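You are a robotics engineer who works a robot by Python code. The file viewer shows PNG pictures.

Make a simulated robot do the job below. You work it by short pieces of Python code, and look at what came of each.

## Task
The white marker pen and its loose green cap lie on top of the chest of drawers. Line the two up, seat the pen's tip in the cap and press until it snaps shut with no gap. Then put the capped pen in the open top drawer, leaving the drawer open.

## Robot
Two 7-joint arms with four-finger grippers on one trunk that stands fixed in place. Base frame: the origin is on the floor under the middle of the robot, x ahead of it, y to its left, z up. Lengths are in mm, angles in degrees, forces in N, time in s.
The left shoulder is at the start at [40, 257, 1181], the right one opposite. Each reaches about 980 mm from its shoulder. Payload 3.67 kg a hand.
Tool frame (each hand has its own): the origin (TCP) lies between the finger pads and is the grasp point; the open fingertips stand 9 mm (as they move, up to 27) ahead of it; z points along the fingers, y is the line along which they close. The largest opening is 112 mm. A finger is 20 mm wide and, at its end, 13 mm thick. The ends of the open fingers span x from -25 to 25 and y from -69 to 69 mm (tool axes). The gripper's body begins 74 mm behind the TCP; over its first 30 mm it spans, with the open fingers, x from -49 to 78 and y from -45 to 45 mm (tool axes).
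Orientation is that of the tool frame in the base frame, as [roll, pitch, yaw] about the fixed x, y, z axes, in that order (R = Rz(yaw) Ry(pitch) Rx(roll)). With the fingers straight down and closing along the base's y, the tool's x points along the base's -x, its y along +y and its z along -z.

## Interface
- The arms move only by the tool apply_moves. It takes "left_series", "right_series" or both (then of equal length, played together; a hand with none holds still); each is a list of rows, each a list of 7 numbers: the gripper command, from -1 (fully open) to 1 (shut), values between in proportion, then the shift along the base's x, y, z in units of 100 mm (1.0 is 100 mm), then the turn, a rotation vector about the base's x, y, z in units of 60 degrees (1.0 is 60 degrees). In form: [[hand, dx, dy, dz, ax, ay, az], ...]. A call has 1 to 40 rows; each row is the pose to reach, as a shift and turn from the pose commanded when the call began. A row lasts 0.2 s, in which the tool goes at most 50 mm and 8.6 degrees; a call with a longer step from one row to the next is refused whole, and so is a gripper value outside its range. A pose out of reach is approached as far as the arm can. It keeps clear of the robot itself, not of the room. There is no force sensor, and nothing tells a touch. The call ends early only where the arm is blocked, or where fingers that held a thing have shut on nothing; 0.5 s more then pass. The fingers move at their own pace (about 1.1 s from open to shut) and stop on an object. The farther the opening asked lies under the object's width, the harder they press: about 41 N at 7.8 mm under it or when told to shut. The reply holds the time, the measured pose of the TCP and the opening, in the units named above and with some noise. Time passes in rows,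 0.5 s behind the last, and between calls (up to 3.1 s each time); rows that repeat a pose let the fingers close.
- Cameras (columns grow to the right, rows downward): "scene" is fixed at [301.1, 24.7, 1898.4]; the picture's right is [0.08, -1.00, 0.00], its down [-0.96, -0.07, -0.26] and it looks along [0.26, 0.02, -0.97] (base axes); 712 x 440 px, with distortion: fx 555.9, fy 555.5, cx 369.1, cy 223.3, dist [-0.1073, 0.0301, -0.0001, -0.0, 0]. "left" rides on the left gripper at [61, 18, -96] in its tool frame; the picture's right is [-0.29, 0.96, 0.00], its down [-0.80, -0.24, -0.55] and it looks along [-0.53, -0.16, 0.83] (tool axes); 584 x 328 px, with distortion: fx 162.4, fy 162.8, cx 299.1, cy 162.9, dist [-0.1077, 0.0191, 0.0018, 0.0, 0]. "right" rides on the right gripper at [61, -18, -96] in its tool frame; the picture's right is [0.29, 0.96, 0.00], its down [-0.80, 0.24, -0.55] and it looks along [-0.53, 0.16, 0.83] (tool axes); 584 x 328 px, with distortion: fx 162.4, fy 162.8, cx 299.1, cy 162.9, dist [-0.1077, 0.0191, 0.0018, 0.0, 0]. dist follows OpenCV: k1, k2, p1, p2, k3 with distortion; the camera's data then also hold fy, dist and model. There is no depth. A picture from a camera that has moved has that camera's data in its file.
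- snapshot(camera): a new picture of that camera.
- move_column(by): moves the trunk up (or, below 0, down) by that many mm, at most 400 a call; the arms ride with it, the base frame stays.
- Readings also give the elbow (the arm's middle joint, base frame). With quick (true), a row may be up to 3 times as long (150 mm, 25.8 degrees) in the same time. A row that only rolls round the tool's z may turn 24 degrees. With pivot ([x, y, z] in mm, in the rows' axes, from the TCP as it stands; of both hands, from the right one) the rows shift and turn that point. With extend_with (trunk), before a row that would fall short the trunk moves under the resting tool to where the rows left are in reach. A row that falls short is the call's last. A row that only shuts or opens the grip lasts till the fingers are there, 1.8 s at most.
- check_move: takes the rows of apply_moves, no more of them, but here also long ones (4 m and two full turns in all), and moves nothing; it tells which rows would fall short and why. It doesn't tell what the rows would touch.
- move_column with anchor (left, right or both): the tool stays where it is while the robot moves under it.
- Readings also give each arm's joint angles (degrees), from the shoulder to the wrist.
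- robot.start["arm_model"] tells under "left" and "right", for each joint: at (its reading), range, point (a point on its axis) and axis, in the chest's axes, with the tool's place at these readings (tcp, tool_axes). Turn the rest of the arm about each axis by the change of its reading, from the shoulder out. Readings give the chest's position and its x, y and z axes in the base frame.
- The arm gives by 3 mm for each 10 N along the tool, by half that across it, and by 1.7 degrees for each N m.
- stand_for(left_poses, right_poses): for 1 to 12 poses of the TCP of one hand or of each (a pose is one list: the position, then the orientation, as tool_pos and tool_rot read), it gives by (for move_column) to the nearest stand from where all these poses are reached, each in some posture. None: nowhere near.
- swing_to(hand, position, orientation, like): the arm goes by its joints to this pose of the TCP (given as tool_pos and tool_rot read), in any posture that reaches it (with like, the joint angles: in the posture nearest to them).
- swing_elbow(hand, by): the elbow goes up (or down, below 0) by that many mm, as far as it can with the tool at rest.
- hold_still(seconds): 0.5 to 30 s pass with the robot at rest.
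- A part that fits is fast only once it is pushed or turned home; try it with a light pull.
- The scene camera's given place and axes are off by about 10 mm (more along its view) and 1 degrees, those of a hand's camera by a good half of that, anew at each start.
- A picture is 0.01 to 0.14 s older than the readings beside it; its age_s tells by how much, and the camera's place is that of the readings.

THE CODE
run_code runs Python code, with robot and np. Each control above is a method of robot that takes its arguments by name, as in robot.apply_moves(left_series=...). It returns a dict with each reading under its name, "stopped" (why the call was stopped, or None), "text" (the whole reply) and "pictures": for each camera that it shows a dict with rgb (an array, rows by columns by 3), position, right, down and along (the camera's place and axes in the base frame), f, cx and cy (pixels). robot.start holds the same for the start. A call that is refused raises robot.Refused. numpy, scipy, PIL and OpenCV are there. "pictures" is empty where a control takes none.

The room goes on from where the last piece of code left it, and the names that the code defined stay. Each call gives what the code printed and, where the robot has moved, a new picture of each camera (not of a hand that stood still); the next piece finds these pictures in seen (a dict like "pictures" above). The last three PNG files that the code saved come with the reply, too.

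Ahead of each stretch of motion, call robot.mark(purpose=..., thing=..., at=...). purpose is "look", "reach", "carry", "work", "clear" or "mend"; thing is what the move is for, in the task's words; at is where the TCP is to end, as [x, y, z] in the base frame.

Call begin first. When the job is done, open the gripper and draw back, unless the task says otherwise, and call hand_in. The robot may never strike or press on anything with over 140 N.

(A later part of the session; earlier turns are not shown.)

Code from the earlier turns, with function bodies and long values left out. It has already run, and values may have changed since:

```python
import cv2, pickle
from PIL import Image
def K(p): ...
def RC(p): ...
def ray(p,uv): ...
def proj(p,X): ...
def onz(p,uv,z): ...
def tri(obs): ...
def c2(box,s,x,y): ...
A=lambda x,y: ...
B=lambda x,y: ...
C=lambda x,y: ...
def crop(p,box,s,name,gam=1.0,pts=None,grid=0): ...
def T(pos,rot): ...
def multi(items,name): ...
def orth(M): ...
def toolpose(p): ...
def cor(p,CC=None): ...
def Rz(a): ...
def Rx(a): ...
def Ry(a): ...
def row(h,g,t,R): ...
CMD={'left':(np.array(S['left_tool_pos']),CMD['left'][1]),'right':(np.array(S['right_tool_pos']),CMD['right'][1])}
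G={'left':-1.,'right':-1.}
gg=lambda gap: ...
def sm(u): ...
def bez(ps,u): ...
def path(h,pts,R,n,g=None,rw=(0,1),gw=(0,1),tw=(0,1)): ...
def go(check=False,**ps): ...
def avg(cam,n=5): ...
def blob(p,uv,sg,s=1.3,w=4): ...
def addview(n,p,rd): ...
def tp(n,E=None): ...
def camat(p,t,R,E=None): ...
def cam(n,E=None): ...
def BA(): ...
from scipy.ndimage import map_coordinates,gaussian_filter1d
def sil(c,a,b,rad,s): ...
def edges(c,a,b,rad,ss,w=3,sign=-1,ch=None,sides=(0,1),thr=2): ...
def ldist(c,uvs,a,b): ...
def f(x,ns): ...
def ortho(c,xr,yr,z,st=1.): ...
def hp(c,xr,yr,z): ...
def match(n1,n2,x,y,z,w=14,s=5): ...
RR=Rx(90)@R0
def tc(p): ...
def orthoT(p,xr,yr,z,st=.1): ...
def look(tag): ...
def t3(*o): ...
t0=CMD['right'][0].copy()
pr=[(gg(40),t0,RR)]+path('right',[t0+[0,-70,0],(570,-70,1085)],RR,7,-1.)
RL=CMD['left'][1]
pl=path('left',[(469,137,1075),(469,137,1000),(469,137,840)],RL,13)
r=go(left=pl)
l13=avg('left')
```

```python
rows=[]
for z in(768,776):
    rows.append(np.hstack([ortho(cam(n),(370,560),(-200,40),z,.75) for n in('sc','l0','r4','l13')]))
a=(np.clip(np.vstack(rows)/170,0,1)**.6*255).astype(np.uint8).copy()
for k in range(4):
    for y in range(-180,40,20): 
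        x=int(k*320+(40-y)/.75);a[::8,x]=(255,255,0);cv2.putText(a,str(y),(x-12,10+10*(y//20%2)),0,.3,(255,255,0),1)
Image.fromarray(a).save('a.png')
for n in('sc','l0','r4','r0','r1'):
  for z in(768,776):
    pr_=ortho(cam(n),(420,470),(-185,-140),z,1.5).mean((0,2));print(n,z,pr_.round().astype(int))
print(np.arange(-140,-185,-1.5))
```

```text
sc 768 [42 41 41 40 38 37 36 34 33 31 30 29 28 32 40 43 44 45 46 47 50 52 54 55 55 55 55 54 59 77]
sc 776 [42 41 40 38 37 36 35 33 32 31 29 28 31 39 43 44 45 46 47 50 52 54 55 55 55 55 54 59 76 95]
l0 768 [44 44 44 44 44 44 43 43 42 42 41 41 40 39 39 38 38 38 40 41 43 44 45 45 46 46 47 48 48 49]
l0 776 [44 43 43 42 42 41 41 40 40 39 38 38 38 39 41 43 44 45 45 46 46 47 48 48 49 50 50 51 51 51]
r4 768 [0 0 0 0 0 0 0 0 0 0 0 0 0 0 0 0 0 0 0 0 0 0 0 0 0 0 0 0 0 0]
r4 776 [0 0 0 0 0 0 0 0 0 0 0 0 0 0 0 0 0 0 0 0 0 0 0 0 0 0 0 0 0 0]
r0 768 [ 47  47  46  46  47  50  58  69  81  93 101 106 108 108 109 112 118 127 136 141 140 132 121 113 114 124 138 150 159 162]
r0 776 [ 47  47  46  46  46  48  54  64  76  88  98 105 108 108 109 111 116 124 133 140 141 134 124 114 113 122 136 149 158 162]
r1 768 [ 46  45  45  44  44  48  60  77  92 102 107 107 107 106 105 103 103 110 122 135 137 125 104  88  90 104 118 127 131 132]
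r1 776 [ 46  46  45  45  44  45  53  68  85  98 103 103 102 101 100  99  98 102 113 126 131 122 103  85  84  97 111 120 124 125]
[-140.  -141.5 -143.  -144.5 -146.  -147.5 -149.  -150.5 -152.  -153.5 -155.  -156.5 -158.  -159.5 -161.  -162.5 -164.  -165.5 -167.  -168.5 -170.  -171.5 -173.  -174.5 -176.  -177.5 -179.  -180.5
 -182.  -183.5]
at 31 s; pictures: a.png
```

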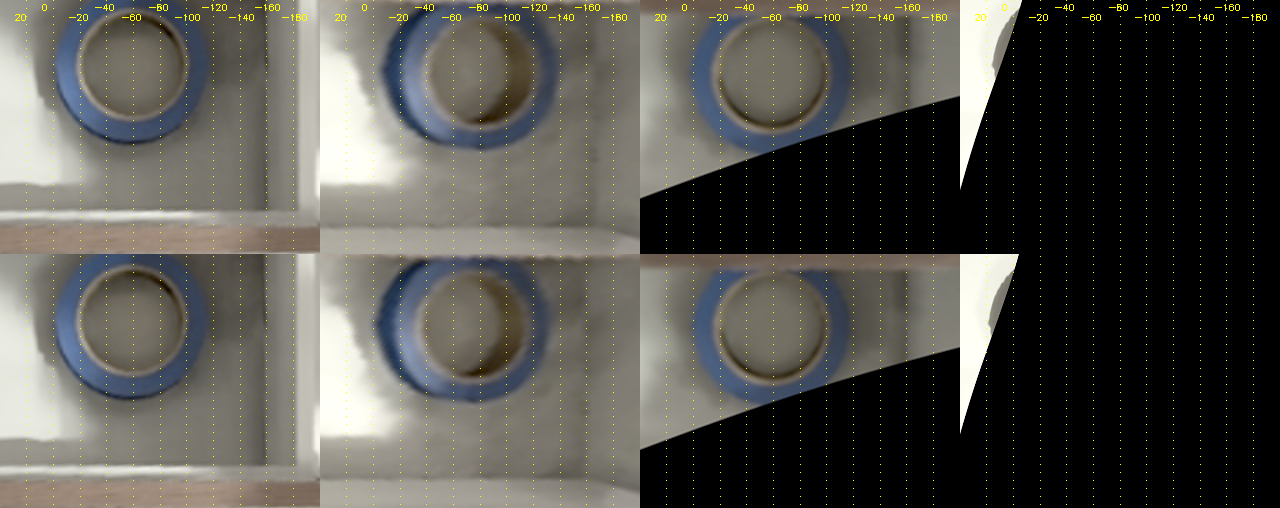

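```python
robot.mark(purpose='carry',thing='capped pen onto the drawer floor',at=[467,136,803])
r=go(left=path('left',[(469,137,800)],RL,6))
l14=avg('left');addview('l14',l14,r)
crop(l14,(120,0,480,300),4,'a.png',.7,None,10)
rows=[np.hstack([ortho(cam(n),(380,600),(0,200),z,.75) for n in('l13','l14')]) for z in(770,775)]
a=(np.clip(np.hstack(rows)/200,0,1)**.7*255).astype(np.uint8).copy();a[::20,::5]=(255,255,0)
Image.fromarray(a).save('b.png')
for z in(768,772,776):
    o=[]
    for n in('l13','l14'):
        e=[]
        for xr,sg in(((540,600),1),((405,440),-1)):
            im=ortho(cam(n),xr,(70,110),z,.2).mean(2).mean(1);g=sg*gaussian_filter1d(im,4,order=1);e.append(round(xr[1]-.2*float(g.argmax()),1))
        o.append((e,round(e[0]-e[1],1)))
    print(z,o)
```

```text
stopped None
clock: 32.2
left_tool_pos: [468.2, 135.3, 804.8]
left_tool_rot: [-179.9, 0.1, -90.0]
left_finger_gap: 16.2
left_joint angles: [99.1, 40.6, -121.9, 114.0, 85.2, -63.6, 162.7]
left_elbow: [321.4, 465.4, 1208.4]
right_tool_pos: [569.6, -73.3, 1084.8]
right_tool_rot: [89.9, -0.2, 179.7]
right_finger_gap: 111.8
right_joint angles: [44.3, 48.7, -44.1, 100.2, -35.7, 53.9, -165.1]
right_elbow: [230.3, -505.1, 1016.9]
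left joints allow a turn about the tool's z of: [330.0, -10.0]
trunk travel left (down, up): [-301.0, 212.0]
chest position: [5.7, -0.1, 1178.4]
chest axes: [[1.0, 0.0, -0.0047], [0.0, 1.0, 0.0004], [0.0047, -0.0004, 1.0]]
cmd left [469. 137. 800.] [180.   0. -90.]
l14 [466.9 135.4 803.6] [468.2 135.3 804.8]
768 [([597.6, 420.0], 177.6), ([598.6, 420.4], 178.2)]
772 [([598.8, 420.8], 178.0), ([598.8, 421.2], 177.6)]
776 [([596.2, 421.4], 174.8), ([595.6, 422.2], 173.4)]
at 32 s; pictures: scene, left, a.png, b.png
```

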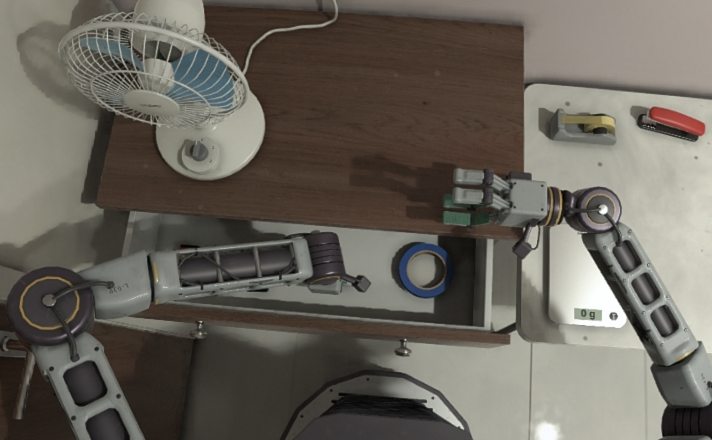

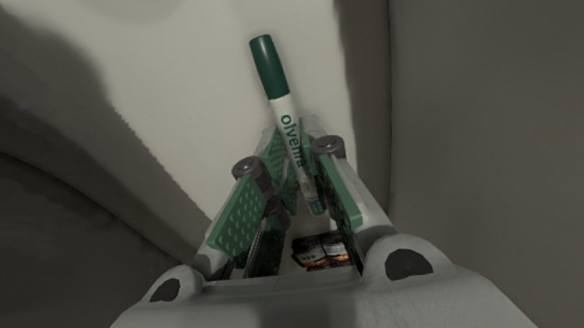

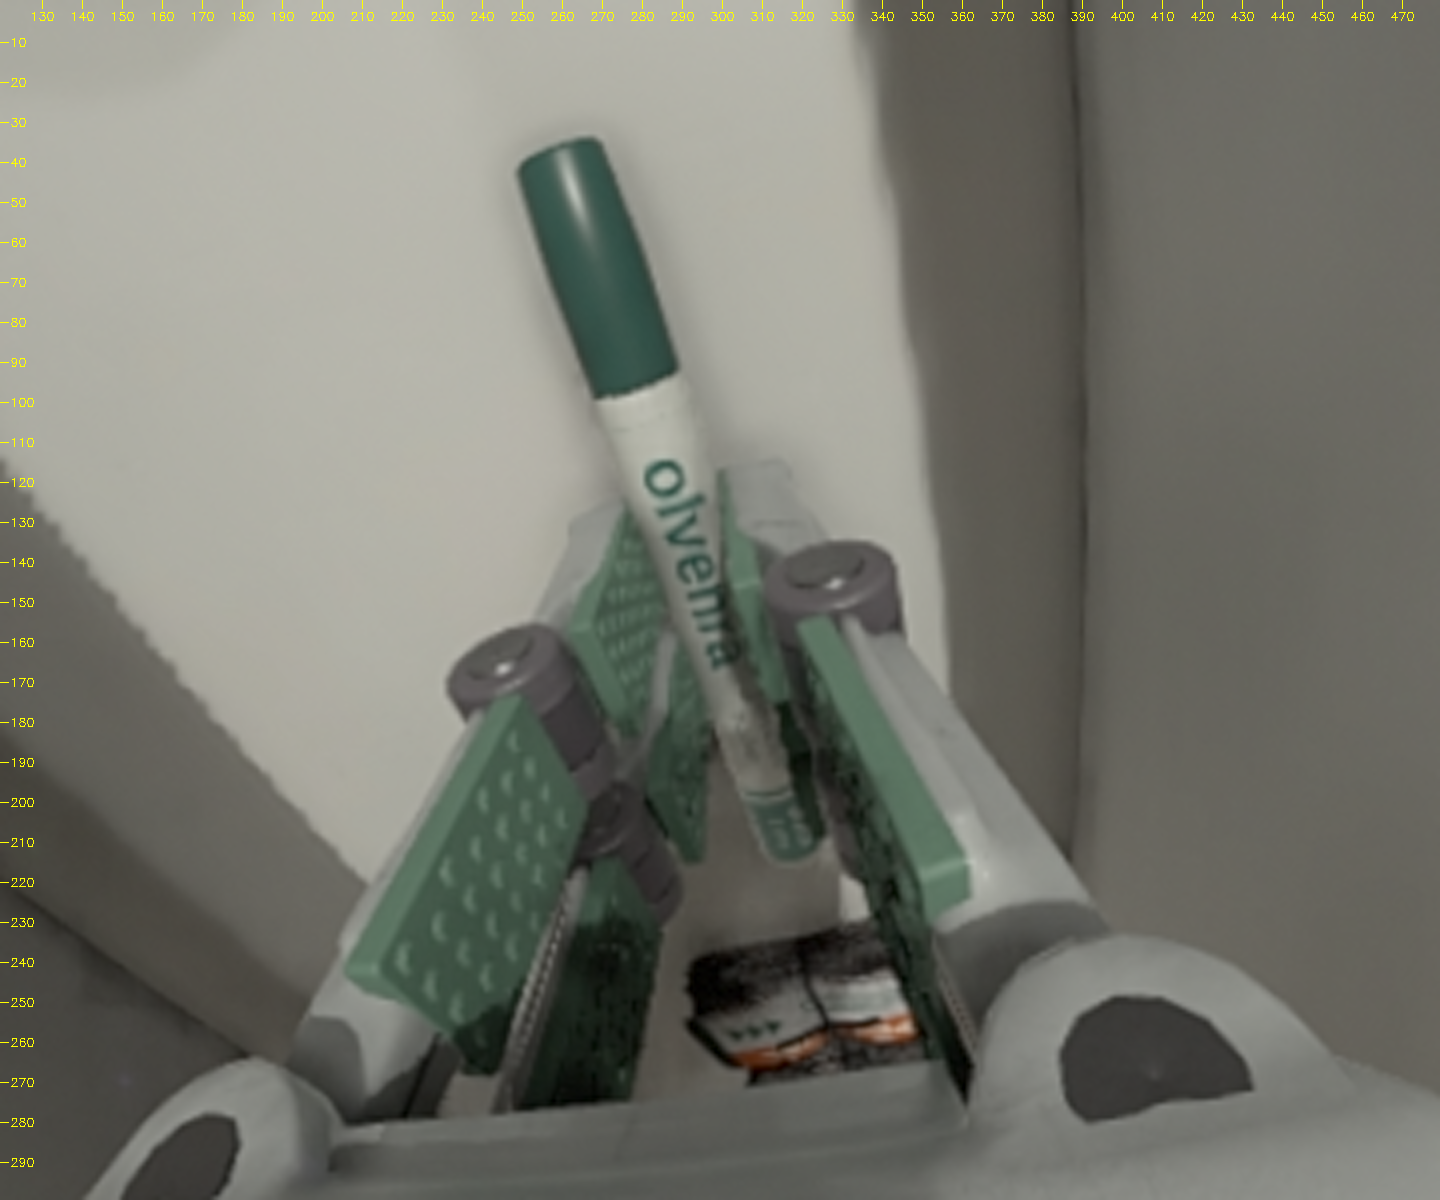

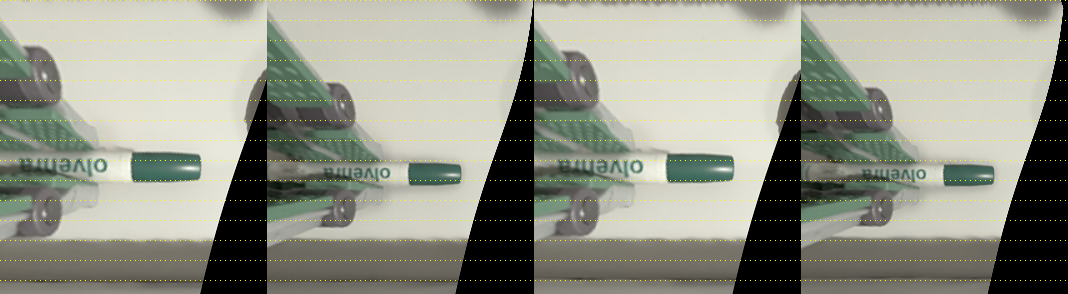

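```python
for z in(768,772,776):
    o=[]
    for n in('l13','l14'):
        e=[]
        for xr,sg in(((580,620),1),((405,440),-1)):
            im=ortho(cam(n),xr,(70,150),z,.2).mean(2).mean(1);g=sg*gaussian_filter1d(im,6,order=1);e.append(round(xr[1]-.2*float(g.argmax()),1))
        im=ortho(cam(n),(380,405),(40,120),z,.2).mean(2).mean(1);e.append(round(405-.2*float(gaussian_filter1d(im,2).argmin()),1))
        o.append((e,round(e[0]-e[1],1)))
    print(z,o,[onz(cam(n),uv,z).round(1)[:2] for n,uv in(('l13',(305,212.3)),('l14',(305,235.7)))])
```

```text
768 [([603.8, 420.2, 388.6], 183.6), ([605.6, 420.4, 388.8], 185.2)] [array([495.9, 272.9]), array([498.2, 272.4])]
772 [([599.8, 420.8, 390.0], 179.0), ([600.6, 421.4, 390.8], 179.2)] [array([494.7, 268. ]), array([496.7, 266.1])]
776 [([596.2, 421.6, 391.6], 174.6), ([595.6, 422.2, 392.6], 173.4)] [array([493.6, 263.2]), array([495.1, 259.7])]
at 32 s; pictures: none, as the robot has not moved
```

```python
t=np.array([469,137,797.8])
r=go(left=[(1.,t,RL)])
robot.mark(purpose='clear',thing='capped pen in the drawer',at=[468,215,1090])
G['left']=gg(40)
pl=[(gg(40),t,RL)]+path('left',[(469,137,950),(469,137,1030),(469,215,1090)],RL,11,-1.,gw=(.7,1))
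go(True,left=pl)
r=go(left=pl)
sF=avg('scene');lF=avg('left')
crop(sF,(270,240,400,310),9,'a.png',.7,None,10)
```

```text
stopped None
clock: 32.7
left_tool_pos: [467.4, 134.7, 800.7]
left_tool_rot: [-179.9, 0.1, -90.0]
left_finger_gap: 16.2
left_joint angles: [98.9, 40.6, -122.0, 113.8, 85.1, -63.5, 162.6]
left_elbow: [320.9, 469.5, 1206.1]
right_tool_pos: [569.7, -73.3, 1084.7]
right_tool_rot: [89.9, -0.2, 179.7]
right_finger_gap: 111.8
right_joint angles: [44.3, 48.7, -44.1, 100.2, -35.7, 53.9, -165.1]
right_elbow: [230.3, -505.1, 1016.9]
left joints allow a turn about the tool's z of: [330.0, -10.0]
trunk travel left (down, up): [-301.0, 212.0]
chest position: [5.7, -0.1, 1178.4]
chest axes: [[1.0, 0.0, -0.0047], [0.0, 1.0, 0.0003], [0.0047, -0.0003, 1.0]]
cmd left [469.  137.  797.8] [180.   0. -90.]
left_series max step 42.646933339576606 0.0
every row is in reach
stopped None
clock: 36.0
left_tool_pos: [468.6, 213.1, 1091.4]
left_tool_rot: [179.8, 0.0, -90.1]
left_finger_gap: 111.2
left_joint angles: [123.0, 57.2, -106.8, 117.6, 110.5, -92.2, 148.1]
left_elbow: [227.1, 531.3, 1289.7]
right_tool_pos: [569.9, -72.4, 1084.5]
right_tool_rot: [89.9, -0.2, 179.7]
right_finger_gap: 111.8
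right_joint angles: [44.3, 48.7, -44.1, 100.1, -35.7, 54.0, -165.2]
right_elbow: [229.3, -505.5, 1019.8]
left joints allow a turn about the tool's z of: [320.0, -20.0]
trunk travel left (down, up): [-301.0, 212.0]
chest position: [5.5, 0.3, 1178.7]
chest axes: [[1.0, 0.0, -0.0044], [0.0, 1.0, 0.0001], [0.0044, -0.0001, 1.0]]
cmd left [ 469.  215. 1090.] [180.   0. -90.]
at 36 s; pictures: scene, left, a.png
```

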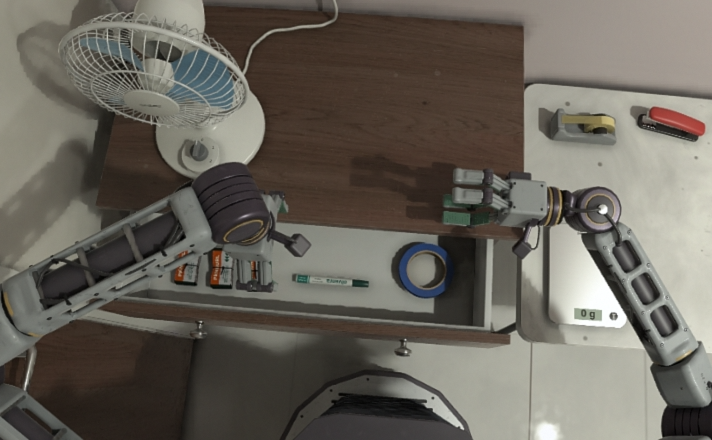

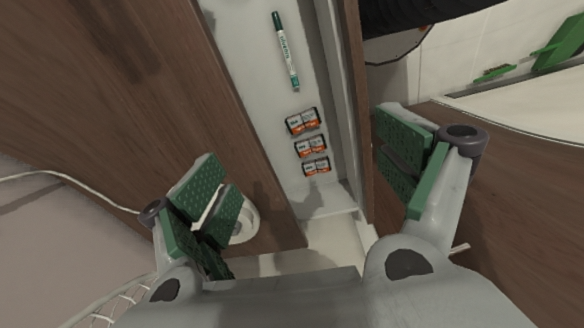

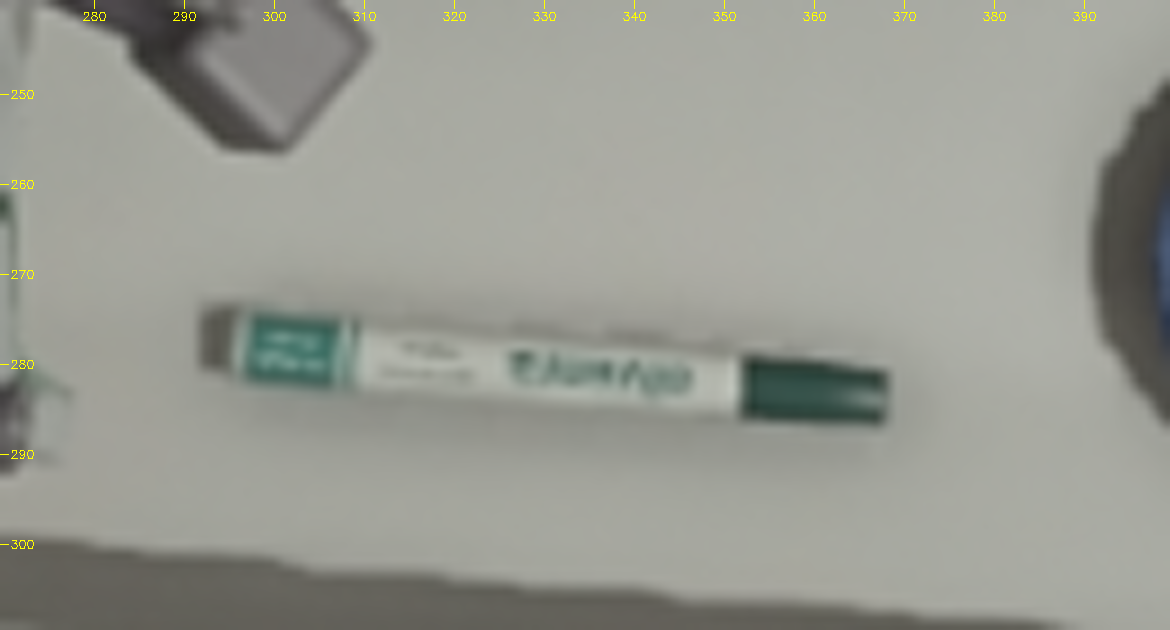

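Request:
hand_in()

```text
Handed in.
```

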